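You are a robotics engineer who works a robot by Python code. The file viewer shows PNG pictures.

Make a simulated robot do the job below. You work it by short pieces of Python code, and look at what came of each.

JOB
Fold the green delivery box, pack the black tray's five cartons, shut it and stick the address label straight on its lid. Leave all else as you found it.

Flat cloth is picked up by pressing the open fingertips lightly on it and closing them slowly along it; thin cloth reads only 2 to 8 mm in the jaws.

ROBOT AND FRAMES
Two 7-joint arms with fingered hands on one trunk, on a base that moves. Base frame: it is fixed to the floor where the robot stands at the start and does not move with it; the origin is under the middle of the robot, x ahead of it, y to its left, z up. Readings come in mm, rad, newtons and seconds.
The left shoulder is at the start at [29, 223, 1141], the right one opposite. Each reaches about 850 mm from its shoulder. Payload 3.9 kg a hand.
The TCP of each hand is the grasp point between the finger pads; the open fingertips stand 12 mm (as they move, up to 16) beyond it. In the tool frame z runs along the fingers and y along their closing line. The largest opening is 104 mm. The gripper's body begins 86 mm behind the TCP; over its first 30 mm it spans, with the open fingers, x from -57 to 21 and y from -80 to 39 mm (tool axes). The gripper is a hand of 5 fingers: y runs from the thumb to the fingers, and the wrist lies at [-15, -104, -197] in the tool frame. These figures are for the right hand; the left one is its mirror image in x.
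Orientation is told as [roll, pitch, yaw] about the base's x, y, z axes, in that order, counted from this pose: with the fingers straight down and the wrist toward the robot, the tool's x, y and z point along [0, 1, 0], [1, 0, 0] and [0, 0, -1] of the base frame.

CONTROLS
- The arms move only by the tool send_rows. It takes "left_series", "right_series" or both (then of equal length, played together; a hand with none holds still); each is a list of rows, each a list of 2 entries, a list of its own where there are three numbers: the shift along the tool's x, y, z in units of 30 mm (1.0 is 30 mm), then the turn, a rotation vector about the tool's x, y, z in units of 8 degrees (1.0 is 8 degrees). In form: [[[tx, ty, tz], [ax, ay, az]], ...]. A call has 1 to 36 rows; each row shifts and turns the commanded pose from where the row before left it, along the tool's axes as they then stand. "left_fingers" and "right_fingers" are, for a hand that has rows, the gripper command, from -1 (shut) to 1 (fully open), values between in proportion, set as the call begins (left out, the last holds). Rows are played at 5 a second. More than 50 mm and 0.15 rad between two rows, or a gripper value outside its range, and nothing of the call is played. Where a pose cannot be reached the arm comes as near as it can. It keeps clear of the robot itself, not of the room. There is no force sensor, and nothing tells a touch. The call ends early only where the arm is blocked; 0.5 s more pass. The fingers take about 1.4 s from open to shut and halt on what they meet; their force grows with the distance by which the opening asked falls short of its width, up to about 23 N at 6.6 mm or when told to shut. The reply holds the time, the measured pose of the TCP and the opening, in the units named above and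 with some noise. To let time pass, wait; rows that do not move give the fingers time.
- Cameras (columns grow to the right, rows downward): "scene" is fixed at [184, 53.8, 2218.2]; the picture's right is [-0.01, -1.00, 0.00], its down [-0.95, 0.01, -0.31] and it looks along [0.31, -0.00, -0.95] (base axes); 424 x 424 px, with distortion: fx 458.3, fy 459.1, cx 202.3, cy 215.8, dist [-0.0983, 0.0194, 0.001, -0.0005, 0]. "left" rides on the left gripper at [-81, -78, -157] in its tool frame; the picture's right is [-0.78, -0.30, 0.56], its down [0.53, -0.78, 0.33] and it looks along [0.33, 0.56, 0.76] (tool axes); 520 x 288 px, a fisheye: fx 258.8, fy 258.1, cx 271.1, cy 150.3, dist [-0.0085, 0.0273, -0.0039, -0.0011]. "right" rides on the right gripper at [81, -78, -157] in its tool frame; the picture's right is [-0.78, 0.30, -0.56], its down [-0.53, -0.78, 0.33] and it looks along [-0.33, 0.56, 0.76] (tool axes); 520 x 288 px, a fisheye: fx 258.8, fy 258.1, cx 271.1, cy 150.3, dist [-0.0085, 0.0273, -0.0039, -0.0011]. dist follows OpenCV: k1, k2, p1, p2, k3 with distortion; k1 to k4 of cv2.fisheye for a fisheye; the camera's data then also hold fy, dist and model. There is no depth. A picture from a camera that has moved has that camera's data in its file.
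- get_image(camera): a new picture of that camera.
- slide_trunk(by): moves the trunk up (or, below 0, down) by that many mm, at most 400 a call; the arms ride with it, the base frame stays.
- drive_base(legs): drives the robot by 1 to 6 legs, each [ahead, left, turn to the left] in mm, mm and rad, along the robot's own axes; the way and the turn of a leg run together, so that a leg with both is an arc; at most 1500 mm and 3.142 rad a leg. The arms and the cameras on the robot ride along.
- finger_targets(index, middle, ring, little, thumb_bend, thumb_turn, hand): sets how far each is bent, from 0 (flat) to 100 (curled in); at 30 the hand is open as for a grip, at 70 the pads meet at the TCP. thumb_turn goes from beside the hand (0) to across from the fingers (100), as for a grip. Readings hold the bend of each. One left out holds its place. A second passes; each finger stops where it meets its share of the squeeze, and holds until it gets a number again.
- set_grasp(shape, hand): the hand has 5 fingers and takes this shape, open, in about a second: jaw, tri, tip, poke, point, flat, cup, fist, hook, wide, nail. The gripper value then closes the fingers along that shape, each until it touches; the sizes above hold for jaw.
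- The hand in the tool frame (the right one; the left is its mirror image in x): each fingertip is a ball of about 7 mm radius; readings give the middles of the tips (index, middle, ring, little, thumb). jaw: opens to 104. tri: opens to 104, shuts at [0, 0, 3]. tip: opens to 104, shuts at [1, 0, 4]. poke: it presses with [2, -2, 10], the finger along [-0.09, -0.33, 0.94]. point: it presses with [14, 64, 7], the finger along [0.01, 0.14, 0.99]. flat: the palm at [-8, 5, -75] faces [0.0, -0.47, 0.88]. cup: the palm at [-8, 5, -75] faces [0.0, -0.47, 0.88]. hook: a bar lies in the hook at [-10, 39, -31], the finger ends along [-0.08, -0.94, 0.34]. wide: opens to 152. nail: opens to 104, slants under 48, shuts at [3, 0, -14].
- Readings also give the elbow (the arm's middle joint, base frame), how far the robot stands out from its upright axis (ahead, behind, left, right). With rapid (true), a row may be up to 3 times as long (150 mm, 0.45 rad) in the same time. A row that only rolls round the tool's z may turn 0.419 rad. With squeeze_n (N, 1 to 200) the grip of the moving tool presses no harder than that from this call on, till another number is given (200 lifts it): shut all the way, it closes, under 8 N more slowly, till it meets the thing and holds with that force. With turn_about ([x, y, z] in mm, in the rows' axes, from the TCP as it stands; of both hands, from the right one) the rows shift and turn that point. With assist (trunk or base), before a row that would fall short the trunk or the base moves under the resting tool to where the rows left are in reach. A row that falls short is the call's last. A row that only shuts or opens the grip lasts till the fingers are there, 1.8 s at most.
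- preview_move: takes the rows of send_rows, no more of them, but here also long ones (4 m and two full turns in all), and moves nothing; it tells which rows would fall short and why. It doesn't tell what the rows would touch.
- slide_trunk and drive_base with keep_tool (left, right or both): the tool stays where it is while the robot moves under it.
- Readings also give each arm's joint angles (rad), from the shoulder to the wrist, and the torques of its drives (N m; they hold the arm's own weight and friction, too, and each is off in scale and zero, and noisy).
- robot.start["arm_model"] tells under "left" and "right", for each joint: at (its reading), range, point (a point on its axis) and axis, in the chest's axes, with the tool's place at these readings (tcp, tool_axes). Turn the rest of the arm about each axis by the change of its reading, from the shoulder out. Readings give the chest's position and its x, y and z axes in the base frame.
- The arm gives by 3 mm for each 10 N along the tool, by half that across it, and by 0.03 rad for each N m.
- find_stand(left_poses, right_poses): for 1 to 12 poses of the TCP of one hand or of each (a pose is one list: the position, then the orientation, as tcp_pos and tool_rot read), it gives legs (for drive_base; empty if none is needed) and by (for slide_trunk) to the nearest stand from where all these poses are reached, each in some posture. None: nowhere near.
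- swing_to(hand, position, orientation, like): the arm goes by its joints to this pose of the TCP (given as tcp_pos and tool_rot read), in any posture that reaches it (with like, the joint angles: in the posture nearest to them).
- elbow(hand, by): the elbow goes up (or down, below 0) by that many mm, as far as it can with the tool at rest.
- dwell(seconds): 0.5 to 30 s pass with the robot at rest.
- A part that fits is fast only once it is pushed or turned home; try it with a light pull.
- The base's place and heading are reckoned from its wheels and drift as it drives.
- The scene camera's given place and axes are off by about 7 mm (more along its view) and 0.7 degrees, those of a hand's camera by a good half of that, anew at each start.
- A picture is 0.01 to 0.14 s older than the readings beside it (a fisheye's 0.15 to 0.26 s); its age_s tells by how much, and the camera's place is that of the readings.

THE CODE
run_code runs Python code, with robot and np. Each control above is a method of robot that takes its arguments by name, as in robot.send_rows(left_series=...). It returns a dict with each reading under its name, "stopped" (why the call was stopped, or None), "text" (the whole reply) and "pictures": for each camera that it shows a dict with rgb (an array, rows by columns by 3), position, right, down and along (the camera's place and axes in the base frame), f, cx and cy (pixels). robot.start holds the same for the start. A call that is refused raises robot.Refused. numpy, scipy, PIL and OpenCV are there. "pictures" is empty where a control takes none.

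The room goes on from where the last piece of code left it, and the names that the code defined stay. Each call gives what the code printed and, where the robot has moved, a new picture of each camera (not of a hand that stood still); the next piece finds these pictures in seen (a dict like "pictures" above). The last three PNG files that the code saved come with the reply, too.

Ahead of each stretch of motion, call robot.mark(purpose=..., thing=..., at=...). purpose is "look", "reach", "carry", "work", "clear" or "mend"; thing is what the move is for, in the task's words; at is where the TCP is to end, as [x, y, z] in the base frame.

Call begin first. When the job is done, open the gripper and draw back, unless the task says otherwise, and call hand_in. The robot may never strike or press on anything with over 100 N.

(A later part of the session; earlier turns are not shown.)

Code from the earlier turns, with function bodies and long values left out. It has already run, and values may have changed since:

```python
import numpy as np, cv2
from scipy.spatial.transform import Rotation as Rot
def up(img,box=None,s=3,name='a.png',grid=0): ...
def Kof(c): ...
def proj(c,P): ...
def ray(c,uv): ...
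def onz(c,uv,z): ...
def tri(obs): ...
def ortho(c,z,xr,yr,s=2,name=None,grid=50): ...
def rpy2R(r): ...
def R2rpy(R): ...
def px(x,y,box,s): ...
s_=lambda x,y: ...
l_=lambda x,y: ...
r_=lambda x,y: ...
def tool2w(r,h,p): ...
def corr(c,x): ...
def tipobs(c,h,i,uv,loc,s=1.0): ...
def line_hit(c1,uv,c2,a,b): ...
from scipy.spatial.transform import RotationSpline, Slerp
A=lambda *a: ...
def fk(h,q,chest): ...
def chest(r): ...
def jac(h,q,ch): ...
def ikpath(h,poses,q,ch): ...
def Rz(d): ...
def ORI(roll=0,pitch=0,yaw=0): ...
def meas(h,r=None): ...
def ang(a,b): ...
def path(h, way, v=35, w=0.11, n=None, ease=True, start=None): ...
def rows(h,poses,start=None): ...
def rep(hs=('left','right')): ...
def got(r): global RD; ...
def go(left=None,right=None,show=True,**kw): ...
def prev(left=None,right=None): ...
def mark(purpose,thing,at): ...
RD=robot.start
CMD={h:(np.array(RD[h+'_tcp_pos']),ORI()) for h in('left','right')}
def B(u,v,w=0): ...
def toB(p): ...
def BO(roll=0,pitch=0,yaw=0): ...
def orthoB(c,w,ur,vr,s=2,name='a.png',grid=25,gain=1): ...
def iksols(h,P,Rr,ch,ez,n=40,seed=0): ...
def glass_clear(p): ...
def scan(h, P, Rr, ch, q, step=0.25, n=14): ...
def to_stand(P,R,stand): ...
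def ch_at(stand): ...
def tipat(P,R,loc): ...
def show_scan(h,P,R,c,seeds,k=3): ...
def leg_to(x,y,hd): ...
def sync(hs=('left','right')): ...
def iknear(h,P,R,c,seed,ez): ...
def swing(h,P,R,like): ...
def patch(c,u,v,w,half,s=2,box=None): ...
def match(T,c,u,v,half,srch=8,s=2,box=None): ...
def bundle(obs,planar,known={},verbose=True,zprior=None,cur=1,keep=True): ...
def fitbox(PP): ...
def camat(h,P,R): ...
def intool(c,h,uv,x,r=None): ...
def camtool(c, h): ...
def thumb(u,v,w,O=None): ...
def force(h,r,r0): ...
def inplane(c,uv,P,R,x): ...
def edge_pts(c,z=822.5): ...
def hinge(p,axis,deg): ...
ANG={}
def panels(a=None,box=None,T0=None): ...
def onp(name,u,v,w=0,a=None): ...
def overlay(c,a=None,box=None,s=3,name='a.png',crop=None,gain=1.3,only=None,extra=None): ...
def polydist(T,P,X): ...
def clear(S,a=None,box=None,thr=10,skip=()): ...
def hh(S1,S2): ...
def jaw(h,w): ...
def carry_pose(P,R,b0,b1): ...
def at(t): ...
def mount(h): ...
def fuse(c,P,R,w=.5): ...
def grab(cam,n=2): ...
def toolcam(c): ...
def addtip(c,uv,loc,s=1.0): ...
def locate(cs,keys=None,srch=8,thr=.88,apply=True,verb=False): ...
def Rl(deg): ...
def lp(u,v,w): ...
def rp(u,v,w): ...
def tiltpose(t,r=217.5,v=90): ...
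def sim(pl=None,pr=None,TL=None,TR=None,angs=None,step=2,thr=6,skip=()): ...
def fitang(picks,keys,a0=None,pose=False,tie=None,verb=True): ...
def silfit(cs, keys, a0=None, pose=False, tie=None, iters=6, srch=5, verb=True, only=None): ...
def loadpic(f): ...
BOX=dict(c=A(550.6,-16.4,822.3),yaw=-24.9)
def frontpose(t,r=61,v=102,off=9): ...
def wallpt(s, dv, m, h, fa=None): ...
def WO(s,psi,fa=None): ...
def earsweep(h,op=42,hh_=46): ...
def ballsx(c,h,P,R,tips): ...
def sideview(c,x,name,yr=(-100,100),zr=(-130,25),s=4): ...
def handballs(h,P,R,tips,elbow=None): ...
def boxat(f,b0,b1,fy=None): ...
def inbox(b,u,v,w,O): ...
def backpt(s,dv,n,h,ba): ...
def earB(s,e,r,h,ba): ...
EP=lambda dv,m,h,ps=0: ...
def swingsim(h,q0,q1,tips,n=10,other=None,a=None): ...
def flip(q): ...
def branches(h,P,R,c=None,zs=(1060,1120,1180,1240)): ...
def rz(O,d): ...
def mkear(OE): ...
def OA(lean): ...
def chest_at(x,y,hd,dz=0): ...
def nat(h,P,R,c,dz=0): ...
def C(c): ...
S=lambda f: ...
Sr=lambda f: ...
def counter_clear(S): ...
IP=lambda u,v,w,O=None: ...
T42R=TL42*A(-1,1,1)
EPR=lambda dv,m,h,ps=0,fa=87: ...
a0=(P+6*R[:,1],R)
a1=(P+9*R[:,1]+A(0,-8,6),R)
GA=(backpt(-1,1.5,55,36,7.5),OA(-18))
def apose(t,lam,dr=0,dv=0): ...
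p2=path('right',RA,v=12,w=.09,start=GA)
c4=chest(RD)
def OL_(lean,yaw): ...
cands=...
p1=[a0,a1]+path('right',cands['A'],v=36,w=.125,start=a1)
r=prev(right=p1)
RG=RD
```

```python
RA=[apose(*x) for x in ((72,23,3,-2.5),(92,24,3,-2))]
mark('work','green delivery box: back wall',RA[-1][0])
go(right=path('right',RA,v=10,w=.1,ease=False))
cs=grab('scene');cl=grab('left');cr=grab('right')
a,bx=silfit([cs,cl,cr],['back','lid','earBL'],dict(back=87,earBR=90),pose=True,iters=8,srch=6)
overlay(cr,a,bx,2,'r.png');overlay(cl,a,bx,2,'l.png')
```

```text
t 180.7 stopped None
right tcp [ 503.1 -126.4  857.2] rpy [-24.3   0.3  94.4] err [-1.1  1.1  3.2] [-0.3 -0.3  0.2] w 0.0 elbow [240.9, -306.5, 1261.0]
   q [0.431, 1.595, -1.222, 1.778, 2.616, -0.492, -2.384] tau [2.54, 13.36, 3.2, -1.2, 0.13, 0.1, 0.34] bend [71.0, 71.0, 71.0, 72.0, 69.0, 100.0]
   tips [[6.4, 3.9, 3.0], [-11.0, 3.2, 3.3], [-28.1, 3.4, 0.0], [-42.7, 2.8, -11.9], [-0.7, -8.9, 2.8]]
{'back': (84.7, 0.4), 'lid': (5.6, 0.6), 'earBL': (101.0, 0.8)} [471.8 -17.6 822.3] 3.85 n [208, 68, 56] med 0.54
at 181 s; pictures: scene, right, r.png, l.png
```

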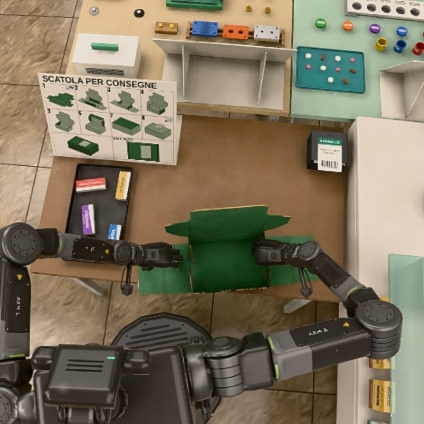

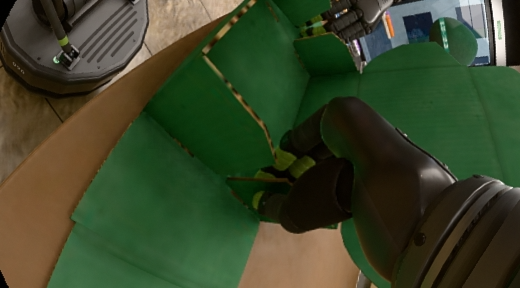

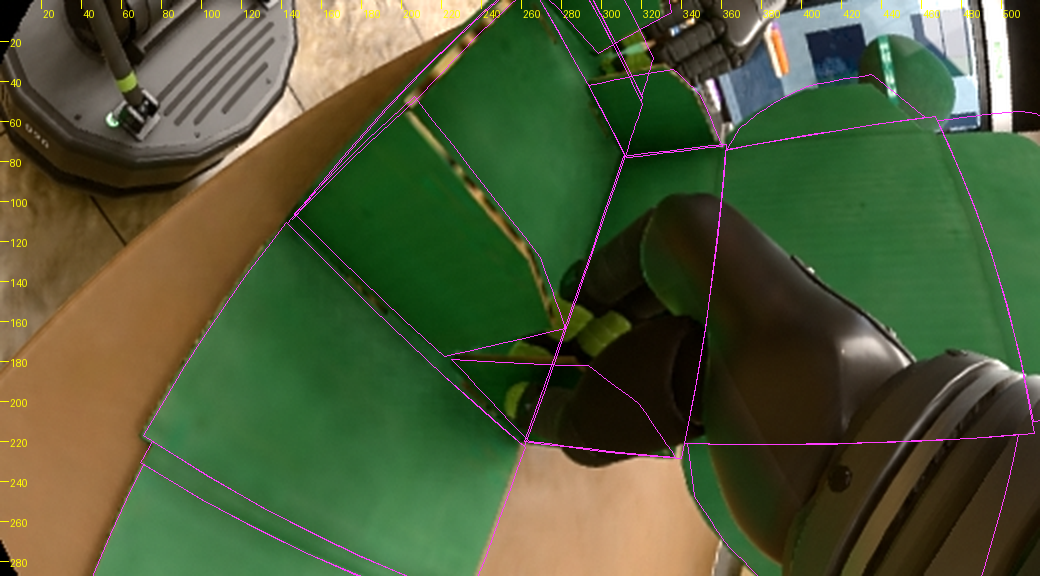

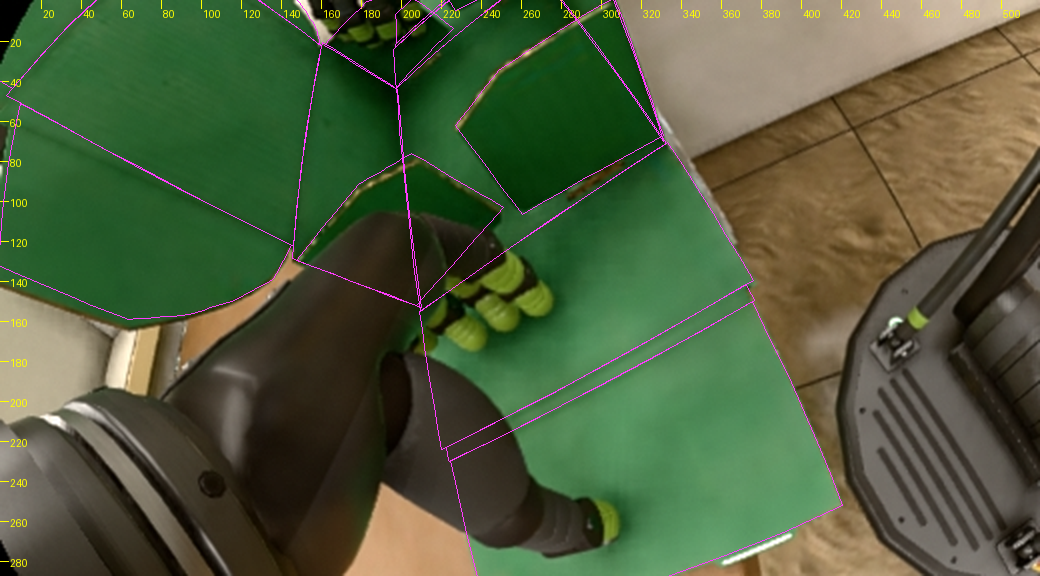

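```python
BOX.update(c=A(472.4,-17.3,822.3),yaw=4.0);ANG.update(back=85,lid=2,earBL=100,earBR=90,earFL=86,earFR=84,front=79)
from scipy.optimize import minimize
def prof(op):
    t=op/104;f=lambda a,b,c: np.array([np.interp(op,[0,42,104],[a[i],b[i],c[i]]) for i in (0,1)])
    tip=A(7+52*t,3);pip=f((42,-24),(52,-28),(58,-33));dip=f((23,-1),(43,-4),(64,-10));mcp=A(29,-71);tt=A(-8-52*t,3);tb=A(-32,-62)
    L=[]
    def seg(a,b,r0,r1,n,tag):
        for x in np.linspace(0,1,n): L.append([*(a+(b-a)*x),r0+(r1-r0)*x,tag])
    seg(tip,dip,7.3,8.5,7,0);seg(dip,pip,8.5,9.5,10,0);seg(pip,mcp,9.5,11,18,1);seg(A(20,-82),A(-50,-122),17,17,20,1);seg(tt,tb,7.3,12,20,2);L.append([-28,-70,20,3])
    return np.array(L)
def side2d(q):
    a=np.cumsum(q);P=[A(117,-.8)]
    for l,x in zip((79,7,77),a): P.append(P[-1]+l*A(np.cos(x),np.sin(x)))
    return np.array(P)
def hand2d(v,h,pit,op):
    p=prof(op);t=np.radians(-pit);a=p[:,0]*np.cos(t)+p[:,1]*np.sin(t);b=p[:,0]*np.sin(t)-p[:,1]*np.cos(t)
    return np.c_[v-a,h+b],p[:,2],p[:,3]
def gaps(q,X,r):
    P=side2d(q);out=[]
    for i in (0,2):
        e=P[i+1]-P[i];t=np.clip((X-P[i])@e/(e@e),0,1);d=X-P[i]-t[:,None]*e;n=np.linalg.norm(d,axis=1);out.append((n-r-.8,t,d/(n[:,None]+1e-9)))
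    return P,out
def plough(way,mu=.5,ks=(2.7,2.6,2.6),step=1.5,q0=None,r0=None):
    k=np.array(ks)*57.3;q=np.zeros(3) if q0 is None else np.array(q0);rest=np.zeros(3) if r0 is None else np.array(r0);W=np.array(way,float);out=[];con=[];Xp=None
    seq=[]
    for j,(a,b) in enumerate(zip(W,W[1:])):
        n=int(max(np.linalg.norm(b[:2]-a[:2]),abs(b[2]-a[2])*1.2,abs(b[3]-a[3])*.7)/step)+1
        seq+=[(a+(b-a)*(i+1)/n,j+1 if i==n-1 else -1) for i in range(n)]
    Fm=0
    for s,tag in seq:
        X,r,tg=hand2d(*s)
        def E(x):
            rs=np.maximum(rest,.535*(x-.14));P,g=gaps(x,X,r)
            d=x-rest;y=(rest/.535+.14)   # elastic up to the former largest fold, softer beyond
            e=np.where(x<y,.5*k*d*d,.5*k*(y-rest)**2+k*(y-rest)*(x-y)+.5*.465*k*(x-y)**2).sum()
            e+=(k*.07*np.sqrt((x-q)**2+1e-6)).sum()+.046*(P[0,1]+P[1,1])/2+.046*(P[2,1]+P[3,1])/2
            e+=sum(.5*3*(np.minimum(a_[0],0)**2).max() for a_ in g)
            e+=3e3*max(x[0]-np.pi/2,0)**2+1e4*(np.minimum(x,0)**2).sum()
            for i,j,t,tau,N in con:
                a_=(0,2)[i];pt=P[a_]+t*(P[a_+1]-P[a_]);e+=mu*N*np.sqrt((((X[j]-Xp[j])-(pt-Pp[a_]-t*(Pp[a_+1]-Pp[a_])))@tau)**2+.003)
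            return e
        q=minimize(E,q,method='Nelder-Mead',options=dict(xatol=2e-4,fatol=1e-3,initial_simplex=np.vstack([q,q+np.eye(3)*.012]))).x
        rest=np.maximum(rest,.535*(q-.14));Pp,g=gaps(q,X,r);Xp=X;con=[];info=''
        for i,(d,t,n) in enumerate(g):
            j=d.argmin()
            if d[j]<0: N=-3*d[j];con.append((i,j,t[j],A(-n[j,1],n[j,0]),N));Fm=max(Fm,N);info+=f" {'OI'[i]}{'fbtB'[int(tg[j])]}@{t[j]*(79,77)[i]:.0f}:{N:.1f}N"
        if tag>0: out.append((s.round(),np.degrees(q).round(),Pp[3].round(),info,round(Fm,1),q.copy(),rest.copy()));Fm=0
    return out
WAY=[(330,-78,-28,62),(288,-78,-28,62),(280,-35,-28,62),(258,5,-28,62),(228,36,-28,62),(196,56,-28,62),(165,66,-28,62),(135,70,-28,62),(110,70,-28,62),(92,70,-28,62),(88,57,-9,62),(100,48,-3,34),(112,46,0,10)]
for mu in (.1,.8):
    print(mu)
    for o in plough(WAY,mu): print('  ',o[0],o[1],o[2],o[3],o[4])
```

```text
0.1
   [288. -78. -28.  62.] [1. 0. 0.] [280.   2.]  Ib@77:0.1N 0.2
   [280. -35. -28.  62.] [12.  5.  4.] [273.  46.]  Ib@77:0.3N 0.3
   [258.   5. -28.  62.] [29.  7.  6.] [250.  92.]  If@34:0.5N 0.5
   [228.  36. -28.  62.] [49.  8.  7.] [206. 134.]  If@30:0.8N 0.8
   [196.  56. -28.  62.] [70.  8.  5.] [155. 157.]  If@5:1.2N 1.2
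   [165.  66. -28.  62.] [90.  8.  4.] [101. 161.]  If@8:1.4N 1.4
   [135.  70. -28.  62.] [69. 61. 51.] [64. 77.]  If@41:1.8N 10.9
   [110.  70. -28.  62.] [71. 60. 51.] [61. 77.]  Ot@79:0.3N If@63:1.0N 1.8
   [ 92.  70. -28.  62.] [89. 51. 45.] [36. 75.]  Ot@50:1.7N If@55:0.8N 1.7
   [88. 57. -9. 62.] [90. 61. 55.] [42. 48.]  Ot@79:0.9N If@65:1.3N 1.3
   [100.  48.  -3.  34.] [89. 73. 70.] [64. 20.]  Ot@45:3.4N If@49:2.1N 3.4
   [112.  46.   0.  10.] [88. 86. 87.] [100.   3.]  Ot@44:5.4N If@38:3.3N 5.4
0.8
   [288. -78. -28.  62.] [1. 0. 0.] [280.   2.]  Ib@77:0.2N 0.2
   [280. -35. -28.  62.] [12.  5.  4.] [273.  46.]  Ib@77:0.3N 0.4
   [258.   5. -28.  62.] [28.  7.  6.] [249.  93.]  If@34:0.5N 0.6
   [228.  36. -28.  62.] [49.  8.  7.] [206. 134.]  If@30:0.7N 0.7
   [196.  56. -28.  62.] [70.  8.  5.] [155. 157.]  If@5:1.1N 1.1
   [165.  66. -28.  62.] [90.  8.  4.] [102. 161.]  If@8:1.3N 1.3
   [135.  70. -28.  62.] [99. 46.  4.] [ 32. 120.]  If@1:10.9N 11.8
   [110.  70. -28.  62.] [91. 64. 31.] [33. 73.]  If@34:1.7N 10.6
   [ 92.  70. -28.  62.] [90. 62. 32.] [34. 76.]  If@53:1.1N 1.6
   [88. 57. -9. 62.] [90. 65. 51.] [41. 47.]  If@64:1.3N 1.3
   [100.  48.  -3.  34.] [88. 69. 74.] [65. 21.]  Ot@45:5.0N If@50:2.1N 5.0
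   [112.  46.   0.  10.] [87. 78. 94.] [100.   4.]  Ot@44:6.4N If@39:3.4N 6.4
at 181 s; pictures: none, as the robot has not moved
```

```python
WAY=[(330,-78,-28,62),(288,-78,-28,62),(282,-30,-28,62),(266,25,-28,62),(238,68,-28,62),(205,90,-28,62),(172,97,-30,62),(145,90,-32,62),(120,78,-32,62),(93,69,-30,62),(88,57,-10,62),(100,48,-3,34),(112,46,0,10)]
for mu,ks in ((.1,(2.7,2.6,2.6)),(.8,(2.7,2.6,2.6)),(.5,(2.7,5,5)),(.5,(2.7,1.3,1.3))):
    print(mu,ks)
    for o in plough(WAY,mu,ks,step=2): print('  ',o[0],o[1],o[2],o[3],o[4])
```

```text
0.1 (2.7, 2.6, 2.6)
   [288. -78. -28.  62.] [1. 0. 0.] [280.   2.]  Ib@77:0.2N 0.2
   [282. -30. -28.  62.] [13.  5.  4.] [272.  49.]  Ib@77:0.3N 0.3
   [266.  25. -28.  62.] [32.  7.  6.] [242. 102.]  If@52:0.5N 0.5
   [238.  68. -28.  62.] [45. 15. 12.] [198. 135.]  If@64:0.6N 0.6
   [205.  90. -28.  62.] [61. 17. 13.] [154. 152.]  If@43:0.8N 0.8
   [172.  97. -30.  62.] [69. 26. 20.] [111. 150.]  If@48:1.0N 1.0
   [145.  90. -32.  62.] [84. 27. 22.] [ 70. 141.]  If@25:1.6N 1.6
   [120.  78. -32.  62.] [90. 45. 34.] [36. 98.]  If@28:2.2N 2.3
   [ 93.  69. -30.  62.] [89. 51. 46.] [36. 75.]  Ot@48:1.9N If@54:0.9N 2.1
   [ 88.  57. -10.  62.] [89. 61. 55.] [42. 49.]  Ot@79:1.0N If@65:1.3N 1.4
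   [100.  48.  -3.  34.] [89. 73. 70.] [64. 20.]  Ot@45:3.6N If@49:2.1N 3.6
   [112.  46.   0.  10.] [88. 86. 86.] [100.   3.]  Ot@44:5.6N If@38:3.3N 5.6
0.8 (2.7, 2.6, 2.6)
   [288. -78. -28.  62.] [1. 0. 0.] [280.   2.]  Ib@77:0.2N 0.2
   [282. -30. -28.  62.] [13.  5.  4.] [272.  49.]  Ib@77:0.3N 0.3
   [266.  25. -28.  62.] [33.  7.  6.] [243. 102.]  If@52:0.5N 0.5
   [238.  68. -28.  62.] [48. 12.  9.] [200. 137.]  If@63:0.5N 0.5
   [205.  90. -28.  62.] [64. 14. 10.] [156. 154.]  If@42:0.7N 0.7
   [172.  97. -30.  62.] [77. 16. 12.] [114. 158.]  If@43:0.8N 0.8
   [145.  90. -32.  62.] [85. 28. 19.] [ 71. 142.]  If@24:1.8N 1.8
   [120.  78. -32.  62.] [91. 46. 30.] [35. 99.]  If@26:2.2N 2.3
   [ 93.  69. -30.  62.] [90. 53. 42.] [34. 76.]  If@52:1.4N 2.2
   [ 88.  57. -10.  62.] [90. 63. 53.] [41. 48.]  If@64:1.3N 1.4
   [100.  48.  -3.  34.] [88. 69. 74.] [65. 21.]  Ot@45:5.2N If@50:2.1N 5.2
   [112.  46.   0.  10.] [87. 78. 94.] [100.   4.]  Ot@44:6.6N If@39:3.3N 6.6
0.5 (2.7, 5, 5)
   [288. -78. -28.  62.] [1. 0. 0.] [280.   2.]  Ib@77:0.2N 0.2
   [282. -30. -28.  62.] [16.  2.  1.] [272.  49.]  Ib@77:0.3N 0.3
   [266.  25. -28.  62.] [36.  3.  3.] [244. 101.]  If@52:0.5N 0.5
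   [238.  68. -28.  62.] [54.  5.  4.] [202. 138.]  If@62:0.6N 0.6
   [205.  90. -28.  62.] [68.  6.  5.] [161. 155.]  If@41:0.8N 0.8
   [172.  97. -30.  62.] [83.  7.  6.] [120. 161.]  If@42:1.0N 1.0
   [145.  90. -32.  62.] [91. 15.  9.] [ 81. 154.]  If@36:1.9N 1.9
   [120.  78. -32.  62.] [93. 44. 29.] [ 34. 103.]  If@24:4.5N 4.6
   [ 93.  69. -30.  62.] [91. 51. 42.] [33. 76.]  If@51:2.7N 4.3
   [ 88.  57. -10.  62.] [91. 62. 53.] [40. 48.]  If@63:2.6N 2.8
   [100.  48.  -3.  34.] [88. 70. 72.] [64. 22.]  Ot@45:5.7N If@50:4.0N 5.7
   [112.  46.   0.  10.] [86. 81. 89.] [97.  5.]  Ot@44:9.1N If@39:6.1N 9.1
0.5 (2.7, 1.3, 1.3)
   [288. -78. -28.  62.] [0. 1. 1.] [280.   2.]  Ib@77:0.2N 0.2
   [282. -30. -28.  62.] [ 8. 11.  9.] [270.  48.]  Ib@77:0.2N 0.2
   [266.  25. -28.  62.] [23. 20. 15.] [235. 101.]  If@55:0.4N 0.4
   [238.  68. -28.  62.] [35. 29. 22.] [190. 128.]  If@46:0.5N 0.5
   [205.  90. -28.  62.] [36. 42. 35.] [152. 124.]  If@67:0.5N 0.5
   [172.  97. -30.  62.] [36. 51. 45.] [130. 110.]  If@74:0.5N 0.6
   [145.  90. -32.  62.] [29. 58. 45.] [135. 101.]  It@24:1.5N 1.5
   [120.  78. -32.  62.] [23. 77. 65.] [115.  57.]  It@41:1.2N 1.8
   [ 93.  69. -30.  62.] [21. 81. 74.] [113.  40.]  It@65:0.8N 1.2
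   [ 88.  57. -10.  62.] [19. 81. 73.] [114.  41.]  It@66:0.7N 0.8
   [100.  48.  -3.  34.] [19. 82. 75.] [114.  37.]  It@66:0.8N 0.8
   [112.  46.   0.  10.] [18. 82. 76.] [114.  36.]  It@67:0.8N 0.8
at 181 s; pictures: none, as the robot has not moved
```

```python
def PL(s,u,v,h,pit,psi,roll=0): return (B(u,s*v,h),BO(0,pit,-s*psi)@Rz(roll))
def edge_clear(S):
    o=[]
    for n,p,r in S:
        d=np.array([(391.6+.109*p[1]-p[0])*.994,max(p[2]-820.5,785-p[2])]);o.append((round((np.linalg.norm(np.maximum(d,0)) if d.max()>0 else d.max())-r),n))
    return min(o)
T62=jaw('left',62)
P,R=CMD['left'];sl=Slerp([0,1],Rot.from_matrix([R,BO(0,-28,-100)]));S=lambda f:sl(f).as_matrix()
wa=[(P+A(0,0,26),R),(B(-50,262,48),S(.45)),(B(-104,322,5),S(.9)),PL(1,-100,338,-55,-28,100),PL(1,-96,330,-79,-28,100)]
pa=path('left',wa,v=32)
wb=[PL(1,-97,296,-79,-28,100),PL(1,-100,284,-32,-28,100),PL(1,-100,266,22,-28,101),PL(1,-98,236,60,-28,104)]
pb=path('left',wb,v=20,start=wa[-1])
wc=[PL(1,-90,205,82,-28,109),PL(1,-50,180,88,-30,108),PL(1,-18,148,86,-32,98),PL(1,-14,120,78,-32,91),PL(1,-14,93,69,-30,90),PL(1,-14,88,57,-10,90),PL(1,-14,112,46,0,90)]
pc=path('left',wc,v=20,start=wb[-1])
al=pa+pb+pc;print(len(pa),len(pb),len(pc))
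c4=chest(RD);o=ikpath('left',al,RD['left_joint angles'],c4);SR=handballs('right',*meas('right'),np.array(RD['right_fingertips']),RD['right_elbow'])
for i in range(0,len(o),2):
    Sx=handballs('left',*al[i],T62,o[i][2]);print(i,o[i][0].round(2),round(o[i][1]),o[i][2].round(),edge_clear(Sx),clear(Sx,dict(back=92),thr=12,skip=('outL','ridgeL','inL') if i>=len(pa) else ()),hh(Sx,SR))
prev(left=al);
```

```text
11 12 18
0 [ 1.66 -0.07 -2.48  1.62 -0.29  0.02  1.93] 0 [ 421.  476. 1281.] (13, 'middleT') outL/middleT:11 outL/indexT:12 middle1-middle1:203
2 [ 1.65  0.09 -2.42  1.76 -0.36  0.01  1.85] 0 [ 413.  529. 1278.] (31, 'thumbT')  middle1-middle1:229
4 [ 1.45  0.47 -2.26  1.91 -0.54  0.11  1.61] 0 [ 360.  640. 1217.] (41, 'thumbT')  middle1-middle1:293
6 [ 1.1   0.73 -2.02  1.85 -0.55  0.37  1.26] 0 [ 278.  696. 1143.] (46, 'littleT')  middle1-middle1:352
8 [ 0.9   0.72 -1.89  1.64 -0.48  0.56  1.04] 0 [ 254.  689. 1102.] (26, 'little2')  middle1-middle1:373
10 [ 0.81  0.64 -1.84  1.46 -0.46  0.62  0.96] 0 [ 255.  666. 1074.] (15, 'palm')  middle1-middle1:372
12 [ 0.81  0.58 -1.86  1.46 -0.46  0.57  0.99] 0 [ 265.  651. 1067.] (11, 'palm')  ring1-middle1:346
14 [ 0.85  0.58 -1.88  1.53 -0.47  0.52  1.04] 0 [ 272.  652. 1074.] (14, 'little1')  ring1-middle1:332
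16 [ 0.96  0.61 -1.94  1.68 -0.48  0.43  1.14] 0 [ 286.  664. 1101.] (20, 'littleT')  ring1-middle1:319
18 [ 1.07  0.6  -1.99  1.79 -0.48  0.37  1.23] 0 [ 302.  666. 1126.] (44, 'ringT')  littleT-middle1:305
20 [ 1.16  0.57 -2.02  1.84 -0.48  0.34  1.29] 0 [ 320.  658. 1144.] (56, 'thumbT')  littleT-middle1:289
22 [ 1.22  0.51 -2.04  1.86 -0.47  0.33  1.34] 0 [ 338.  645. 1157.] (61, 'thumbT')  ring2-index1:271
24 [ 1.28  0.43 -2.04  1.82 -0.46  0.38  1.38] 0 [ 358.  624. 1169.] (66, 'thumbT')  littleT-index1:249
26 [ 1.29  0.37 -2.01  1.77 -0.44  0.41  1.41] 0 [ 368.  608. 1172.] (64, 'thumbT')  ringT-index1:229
28 [ 1.26  0.33 -1.95  1.64 -0.4   0.49  1.39] 0 [ 373.  593. 1163.] (61, 'thumbT')  ringT-middle1:208
30 [ 1.21  0.29 -1.9   1.58 -0.37  0.4   1.4 ] 0 [ 372.  581. 1147.] (59, 'thumbT')  ringT-middle1:181
32 [ 1.17  0.22 -1.9   1.59 -0.36  0.16  1.43] 0 [ 375.  560. 1133.] (50, 'thumbT')  middleT-middle1:147
34 [ 1.22  0.1  -1.98  1.53 -0.32  0.08  1.49] 0 [ 392.  524. 1147.] (41, 'thumbT') earFL/thumbT:-3 earFL/thumb:0 middle2-middle1:117
36 [ 1.46 -0.07 -2.2   1.53 -0.18  0.    1.65] 0 [ 418.  471. 1218.] (42, 'thumbT') earFL/thumbT:-3 earFL/thumb:-2 middle1-middle1:103
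38 [ 1.63 -0.25 -2.36  1.49 -0.06  0.01  1.78] 0 [ 419.  415. 1271.] (42, 'thumbT') earFL/thumb:0 earFL/thumbT:1 middle1-middle1:95
40 [ 1.73 -0.35 -2.46  1.5   0.01  0.05  1.85] 0 [ 413.  385. 1300.] (36, 'middleT')  middle1-middle1:111
41 rows: every row is in reach
left fingertips at the last pose, as now bent (base frame): [[448.0, 47.0, 865.0], [465.0, 46.0, 866.0], [482.0, 49.0, 869.0], [497.0, 48.0, 884.0], [448.0, 142.0, 868.0]]
at 181 s; pictures: scene
```

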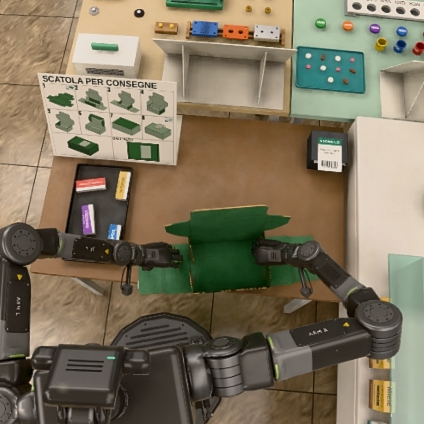

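```python
Ra=RD
tg=(CMD['right'][0]+Rz(BOX['yaw'])@A(-3.5,0,-12),OA(27))
mark('work','green delivery box: back wall',tg[0])
go(right=path('right',[tg],n=4,ease=False),right_fingers=-1,squeeze_n=18)
print(force('right',RD,Ra),force('right',RD,RG))
mark('reach','green delivery box: left side',pa[-1][0])
go(left=pa,left_fingers=2*62/104-1)
rep(['right'])
cs=grab('scene');cl=grab('left');cr=grab('right')
a,bx=silfit([cs,cl,cr],['back','lid','front'],dict(back=91,earBR=90),pose=True,iters=8,srch=5)
overlay(cr,a,bx,2,'r.png');overlay(cl,a,bx,2,'l.png')
```

```text
t 181.8 stopped None
right tcp [ 500.2 -124.9  853.5] rpy [-27.4   0.2  94.3] err [-0.5  2.9 11.5] [-0.1 -0.5  0.3] w 0.0 elbow [241.5, -305.4, 1259.1]
   q [0.412, 1.597, -1.251, 1.784, 2.775, -0.442, -2.585] tau [-1.92, 11.1, -1.37, -1.66, -0.46, 0.49, 0.47] bend [71.0, 71.0, 71.0, 71.0, 69.0, 100.0]
   tips [[5.0, 4.5, 3.6], [-9.6, 4.2, 4.3], [-27.1, 3.5, 0.6], [-44.4, 2.0, -12.0], [-1.1, -7.7, 1.4]]
[ -0.1   0.6 -14. ] [ -8.2  -7.6 -18.8]
t 185.1 stopped None
left tcp [352.5 305.7 744.9] rpy [ -0.5 -27.7 -95.5] err [-1.1  0.5  1.6] [0.3 0.4 0.3] w 62.0 elbow [247.5, 671.0, 1066.1]
   q [0.771, 0.663, -1.77, 1.497, -0.571, 0.623, 1.058] tau [12.0, 1.25, 4.39, 3.32, 0.65, 0.68, -0.1] bend [46.0, 47.0, 46.0, 46.0, 45.0, 99.0]
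   tips [[-5.3, 38.7, 4.3], [11.5, 37.9, 3.9], [28.6, 39.1, -0.6], [43.1, 40.2, -11.8], [-0.6, -39.0, 3.2]]
t 185.1 stopped None
right tcp [ 500.9 -125.4  852.7] rpy [-27.5   0.2  94.2] err [ 0.2  2.4 10.7] [-0.2 -0.5  0.2] w 0.0 elbow [241.1, -307.7, 1260.4]
   q [0.412, 1.604, -1.251, 1.785, 2.786, -0.445, -2.597] tau [-1.04, 10.23, -0.6, -1.48, -0.44, 0.39, 0.41] bend [71.0, 71.0, 71.0, 71.0, 69.0, 100.0]
   tips [[6.6, 4.7, 3.3], [-9.4, 3.9, 5.0], [-27.1, 3.5, 0.6], [-42.7, 2.1, -12.1], [-1.9, -8.1, 2.6]]
{'back': (91.8, 0.6), 'lid': (0.3, 0.8), 'front': (76.6, 0.2)} [475.3 -17.6 822.3] 3.86 n [245, 232, 75] med 0.75
at 185 s; pictures: scene, right, left, r.png, l.png
```

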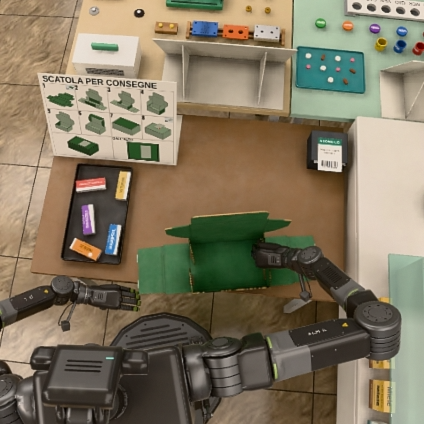

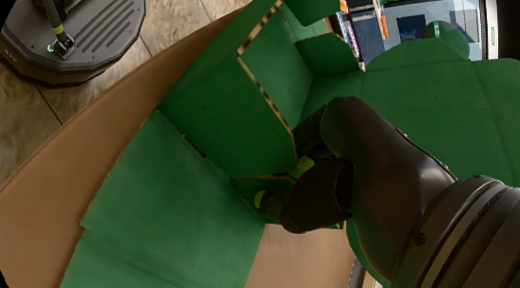

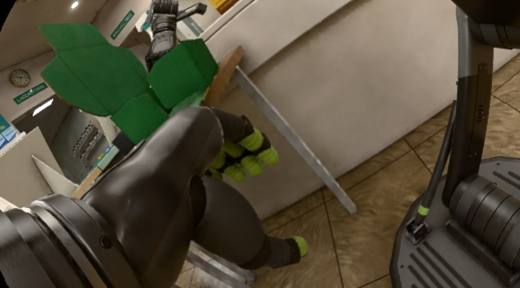

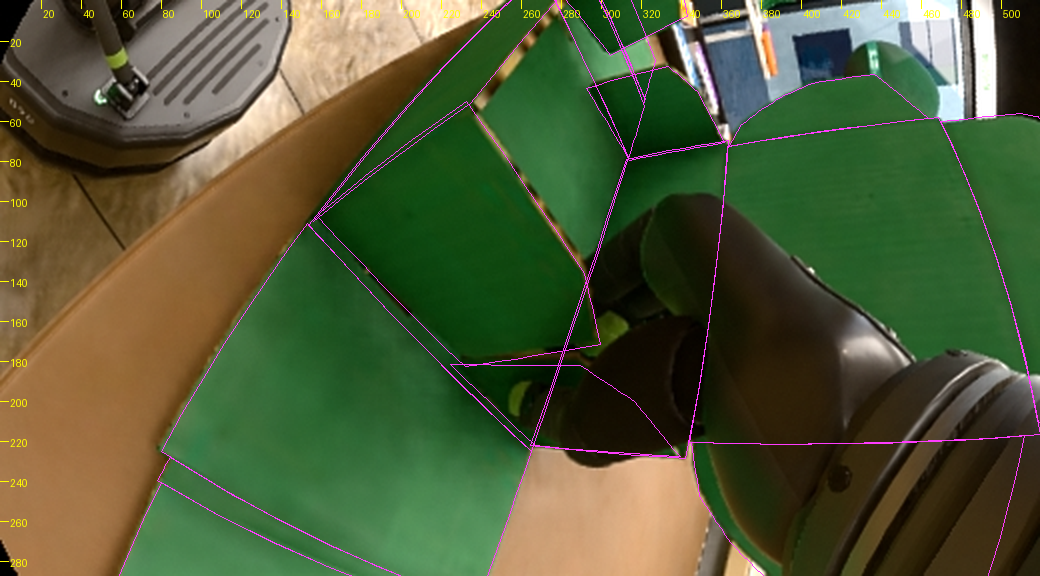

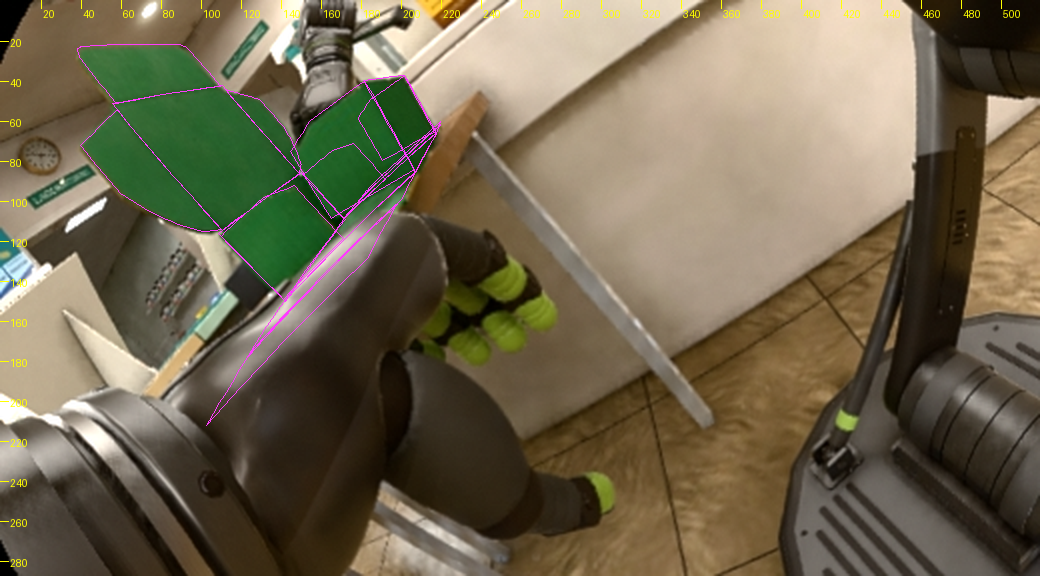

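```python
BOX.update(c=A(474,-17.5,822.3),yaw=3.9);ANG.update(back=92,lid=0,front=78)
wb=[PL(1,-98,297,-78,-28,100),PL(1,-100,284,-32,-28,100),PL(1,-100,266,22,-28,101),PL(1,-98,236,60,-28,104)]
pb=path('left',wb,v=20)
mark('work','green delivery box: left side',pb[-1][0])
go(left=pb);rep(['right'])
cs=grab('scene',4);cl=grab('left');cr=grab('right')
a,bx=silfit([cs,cl,cr],['outL','rollL'],dict(outL=48,rollL=22),pose=True,iters=8,srch=6)
overlay(cr,a,bx,2,'r.png');overlay(cl,a,bx,2,'l.png');overlay(cs,a,bx,5,'s.png',crop=(100,190,330,330))
```

```text
t 187.9 stopped None
left tcp [360.4 210.6 884.2] rpy [ -0.1 -27.8 -99.6] err [ 0.2 -0.7  1.9] [0.2 0.1 0.4] w 62.0 elbow [335.6, 651.1, 1146.4]
   q [1.192, 0.531, -1.986, 1.873, -0.62, 0.344, 1.487] tau [12.92, -0.56, 5.86, 3.38, 0.33, 0.1, -0.05] bend [46.0, 47.0, 46.0, 46.0, 45.0, 99.0]
   tips [[-5.3, 38.7, 4.3], [11.5, 37.9, 3.9], [27.0, 37.5, -0.4], [43.1, 40.2, -11.8], [-0.6, -39.0, 3.2]]
t 187.9 stopped None
right tcp [ 500.7 -128.7  852.4] rpy [-27.4   0.1  94.2] err [-0.  -0.9 10.4] [-0.1 -0.5  0.2] w 0.0 elbow [239.7, -304.0, 1256.2]
   q [0.412, 1.606, -1.251, 1.784, 2.793, -0.447, -2.601] tau [-0.85, 7.75, -0.44, -0.3, -0.44, -0.1, 0.33] bend [71.0, 71.0, 71.0, 72.0, 69.0, 100.0]
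   tips [[6.6, 4.7, 3.3], [-9.8, 2.8, 3.8], [-26.9, 2.1, 0.8], [-42.0, 1.6, -12.2], [-1.7, -8.8, 2.8]]
{'outL': (40.3, 4.7), 'rollL': (9.0, 8.8)} [476.8 -39.4 822.3] 3.07 n [249, 49, 37] med 0.83
at 188 s; pictures: scene, left, r.png, l.png, s.png
```

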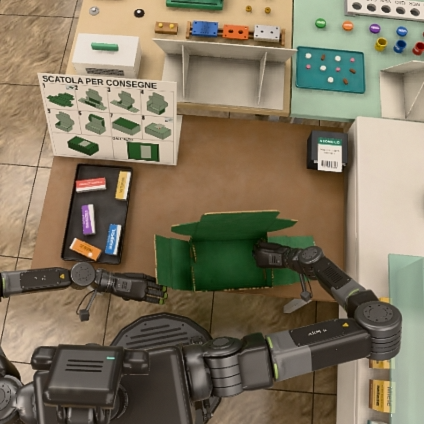

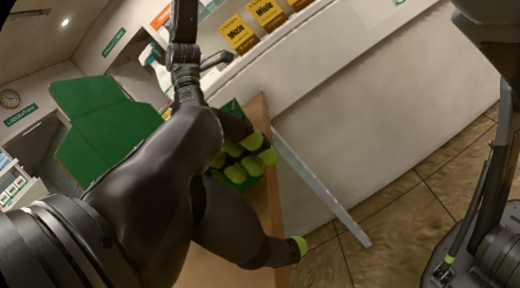

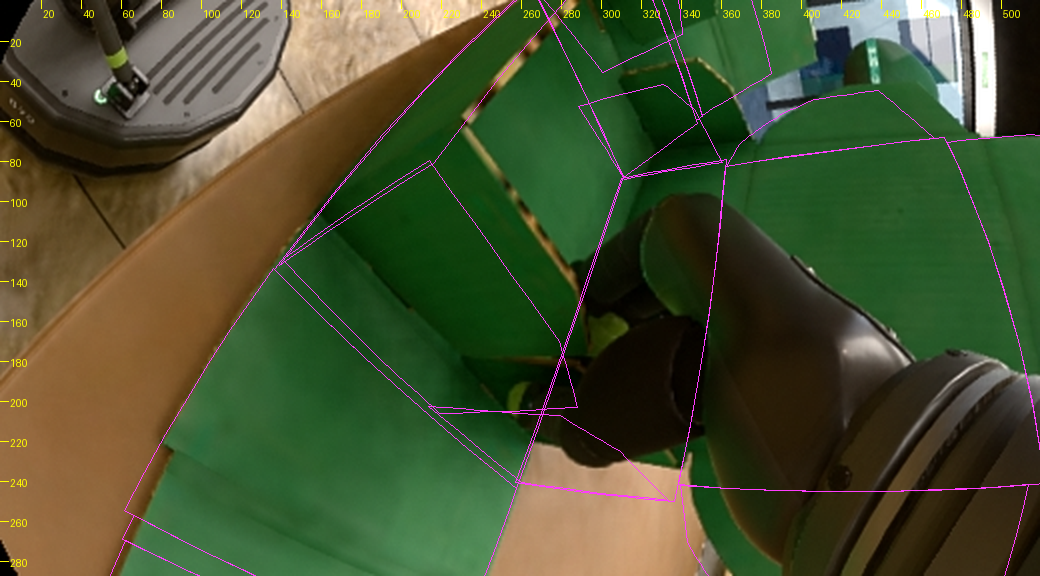

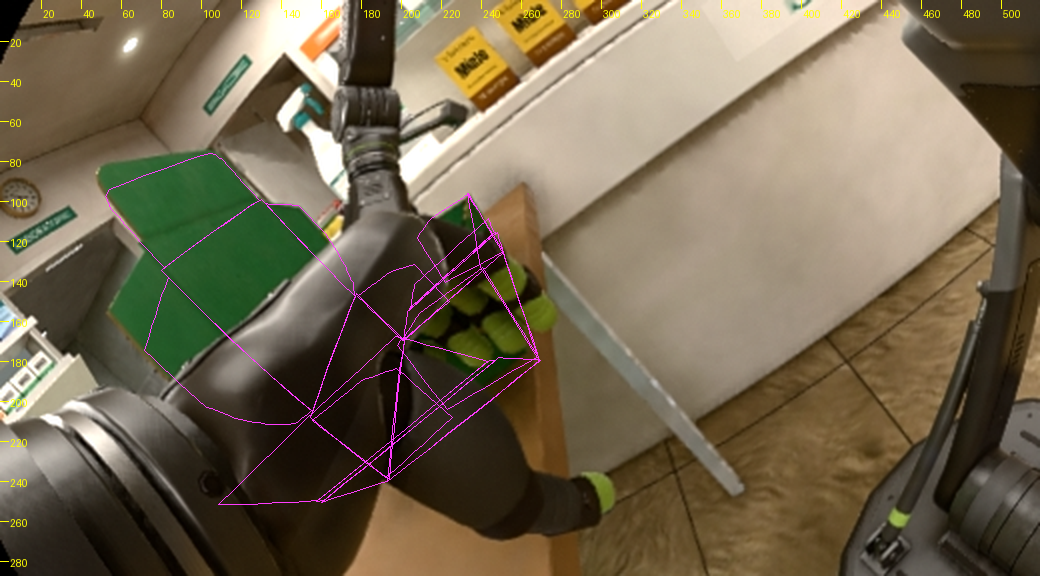

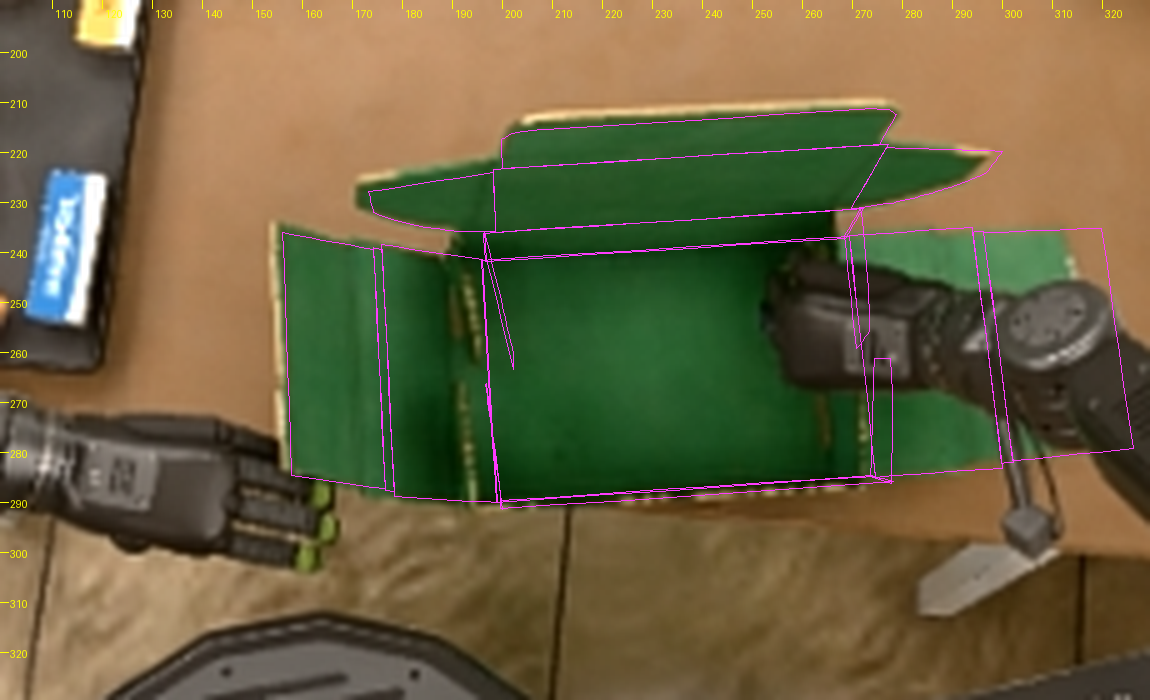

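```python
cs=grab('scene',10)
up(cs['rgb']*1.5,(140,215,220,310),10,'s.png',10)
up(cr['rgb']*2,(240,0,440,110),5,'r.png',10)
a,bx=silfit([cs,cr],['back','lid'],dict(outL=42,rollL=15),pose=True,iters=8,srch=4,only=['base','front','back','lid','tuck','flapL','flapR','outR','inR'])
up(cl['rgb']*2,(170,70,330,210),6,'l.png',10)
```

```text
{'back': (92.8, 0.8), 'lid': (0.4, 1.0)} [481.3 -19.1 822.3] 1.73 n [112, 35] med 0.31
at 188 s; pictures: s.png, r.png, l.png
```

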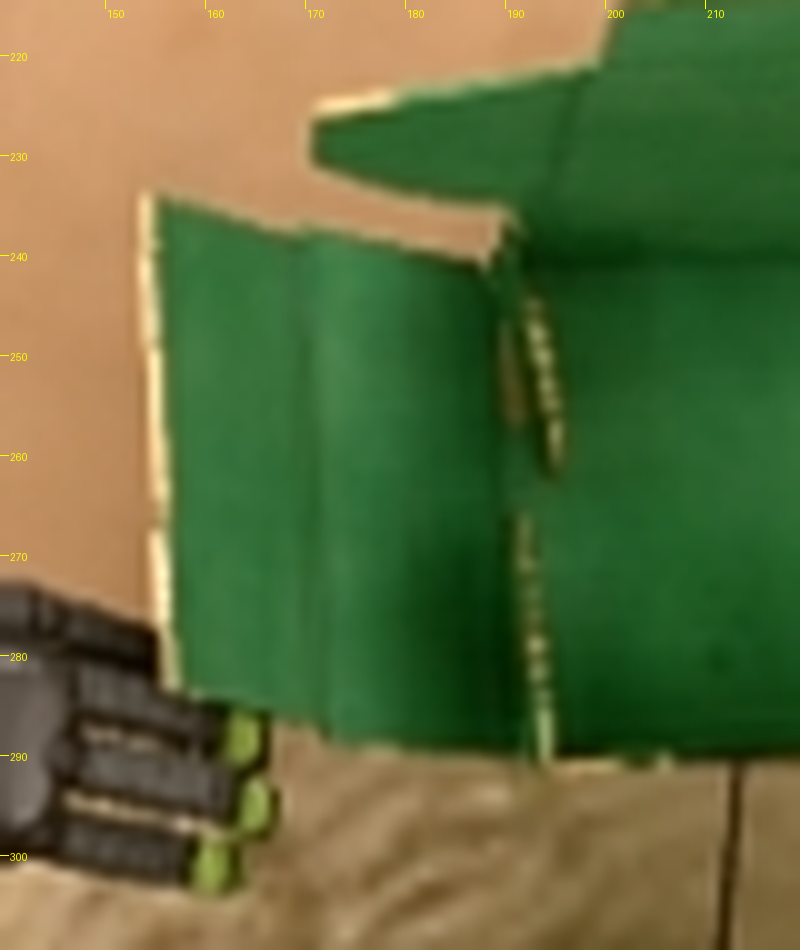

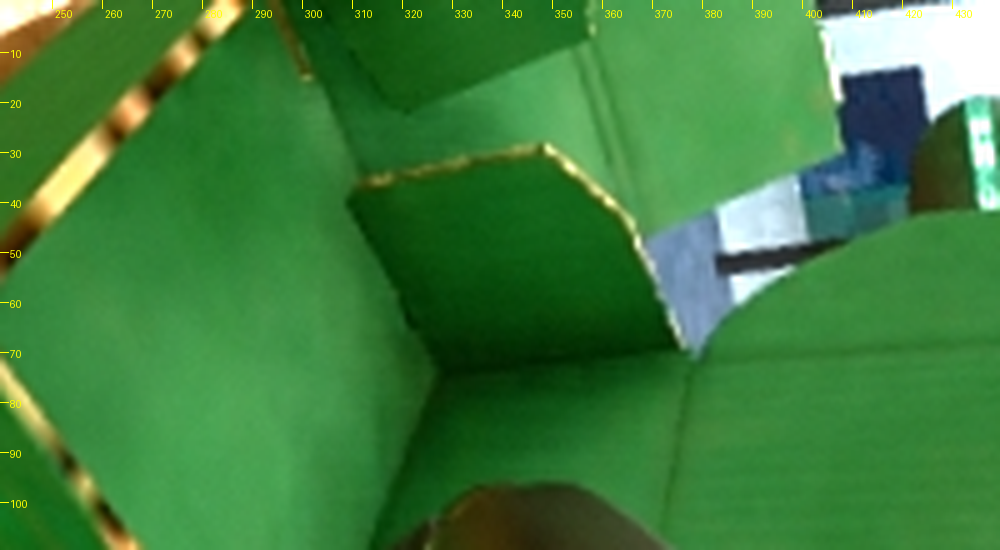

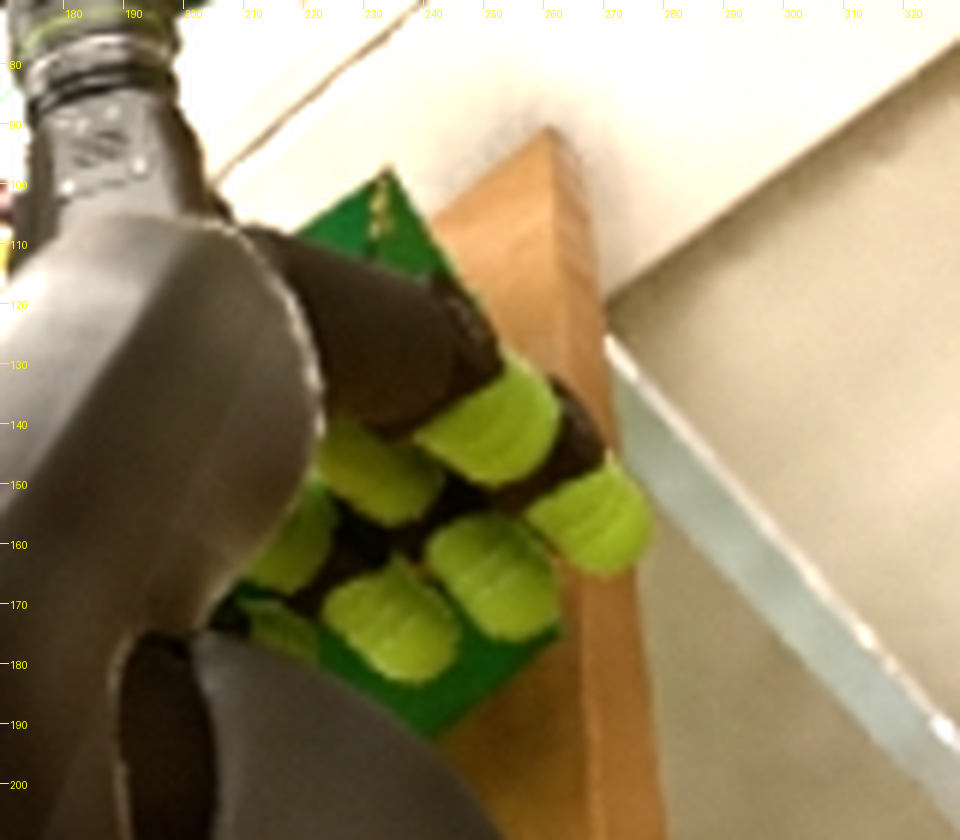

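```python
BOX.update(bx);ANG.update(back=92.3,lid=.4)
pk=[(cs,A(154.3,233.6),'inL',71,279),(cs,A(156.8,283.5),'inL',-71,279),(cs,A(171,236.8),'outL',77,196),(cs,A(172.3,288.3),'outL',-77,196),(cr,A(407.5,30),'inL',71,279),(cr,A(368,46),'inL',73,203),(cr,A(327,73),'base',76.5,114.5),(cr,A(376,69.5),'earBL',152,114.5),(cs,A(188.3,241),'base',76.5,117)]
a,_=fitang(pk,['outL','rollL'],dict(outL=42,rollL=15))
a2,b2=fitang(pk,['outL','rollL'],dict(outL=42,rollL=15),pose=True)
overlay(cs,a,None,5,'s.png',crop=(100,190,330,330));overlay(cr,a,None,2,'r.png')
print(toB(meas('left')[0]).round(1),[toB(tool2w(RD,'left',t)).round() for t in RD['left_fingertips']])
print(clear(handballs('left',*meas('left'),np.array(RD['left_fingertips'])),a,thr=12))
```

```text
{'outL': 52.0, 'rollL': 6.5} [] res [  2.5  -2.9   0.6  -3.8   2.4  -2.2   2.3  -3.1  -9.9  11.4  -8.3  13.1
 -12.1  13.  -13.6   8.2   1.6  -1.6]
{'outL': 63.5, 'rollL': 0.4} [10.5 23.   6. ] res [ -1.1  -0.7   2.3  -1.6  -3.3  -0.9   1.9  -1.9  -4.2   3.1  -3.5   4.6
  -8.9   1.3 -12.9  -3.6  -8.   -0.6]
[-113.9  233.3   61.9] [array([-126.,  199.,   76.]), array([-110.,  196.,   76.]), array([-94., 196.,  80.]), array([-78., 195.,  91.]), array([-108.,  266.,   41.])]
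inL/little2:3 inL/littleT:3 inL/little1:7 inL/ring1:10
at 188 s; pictures: s.png, r.png
```

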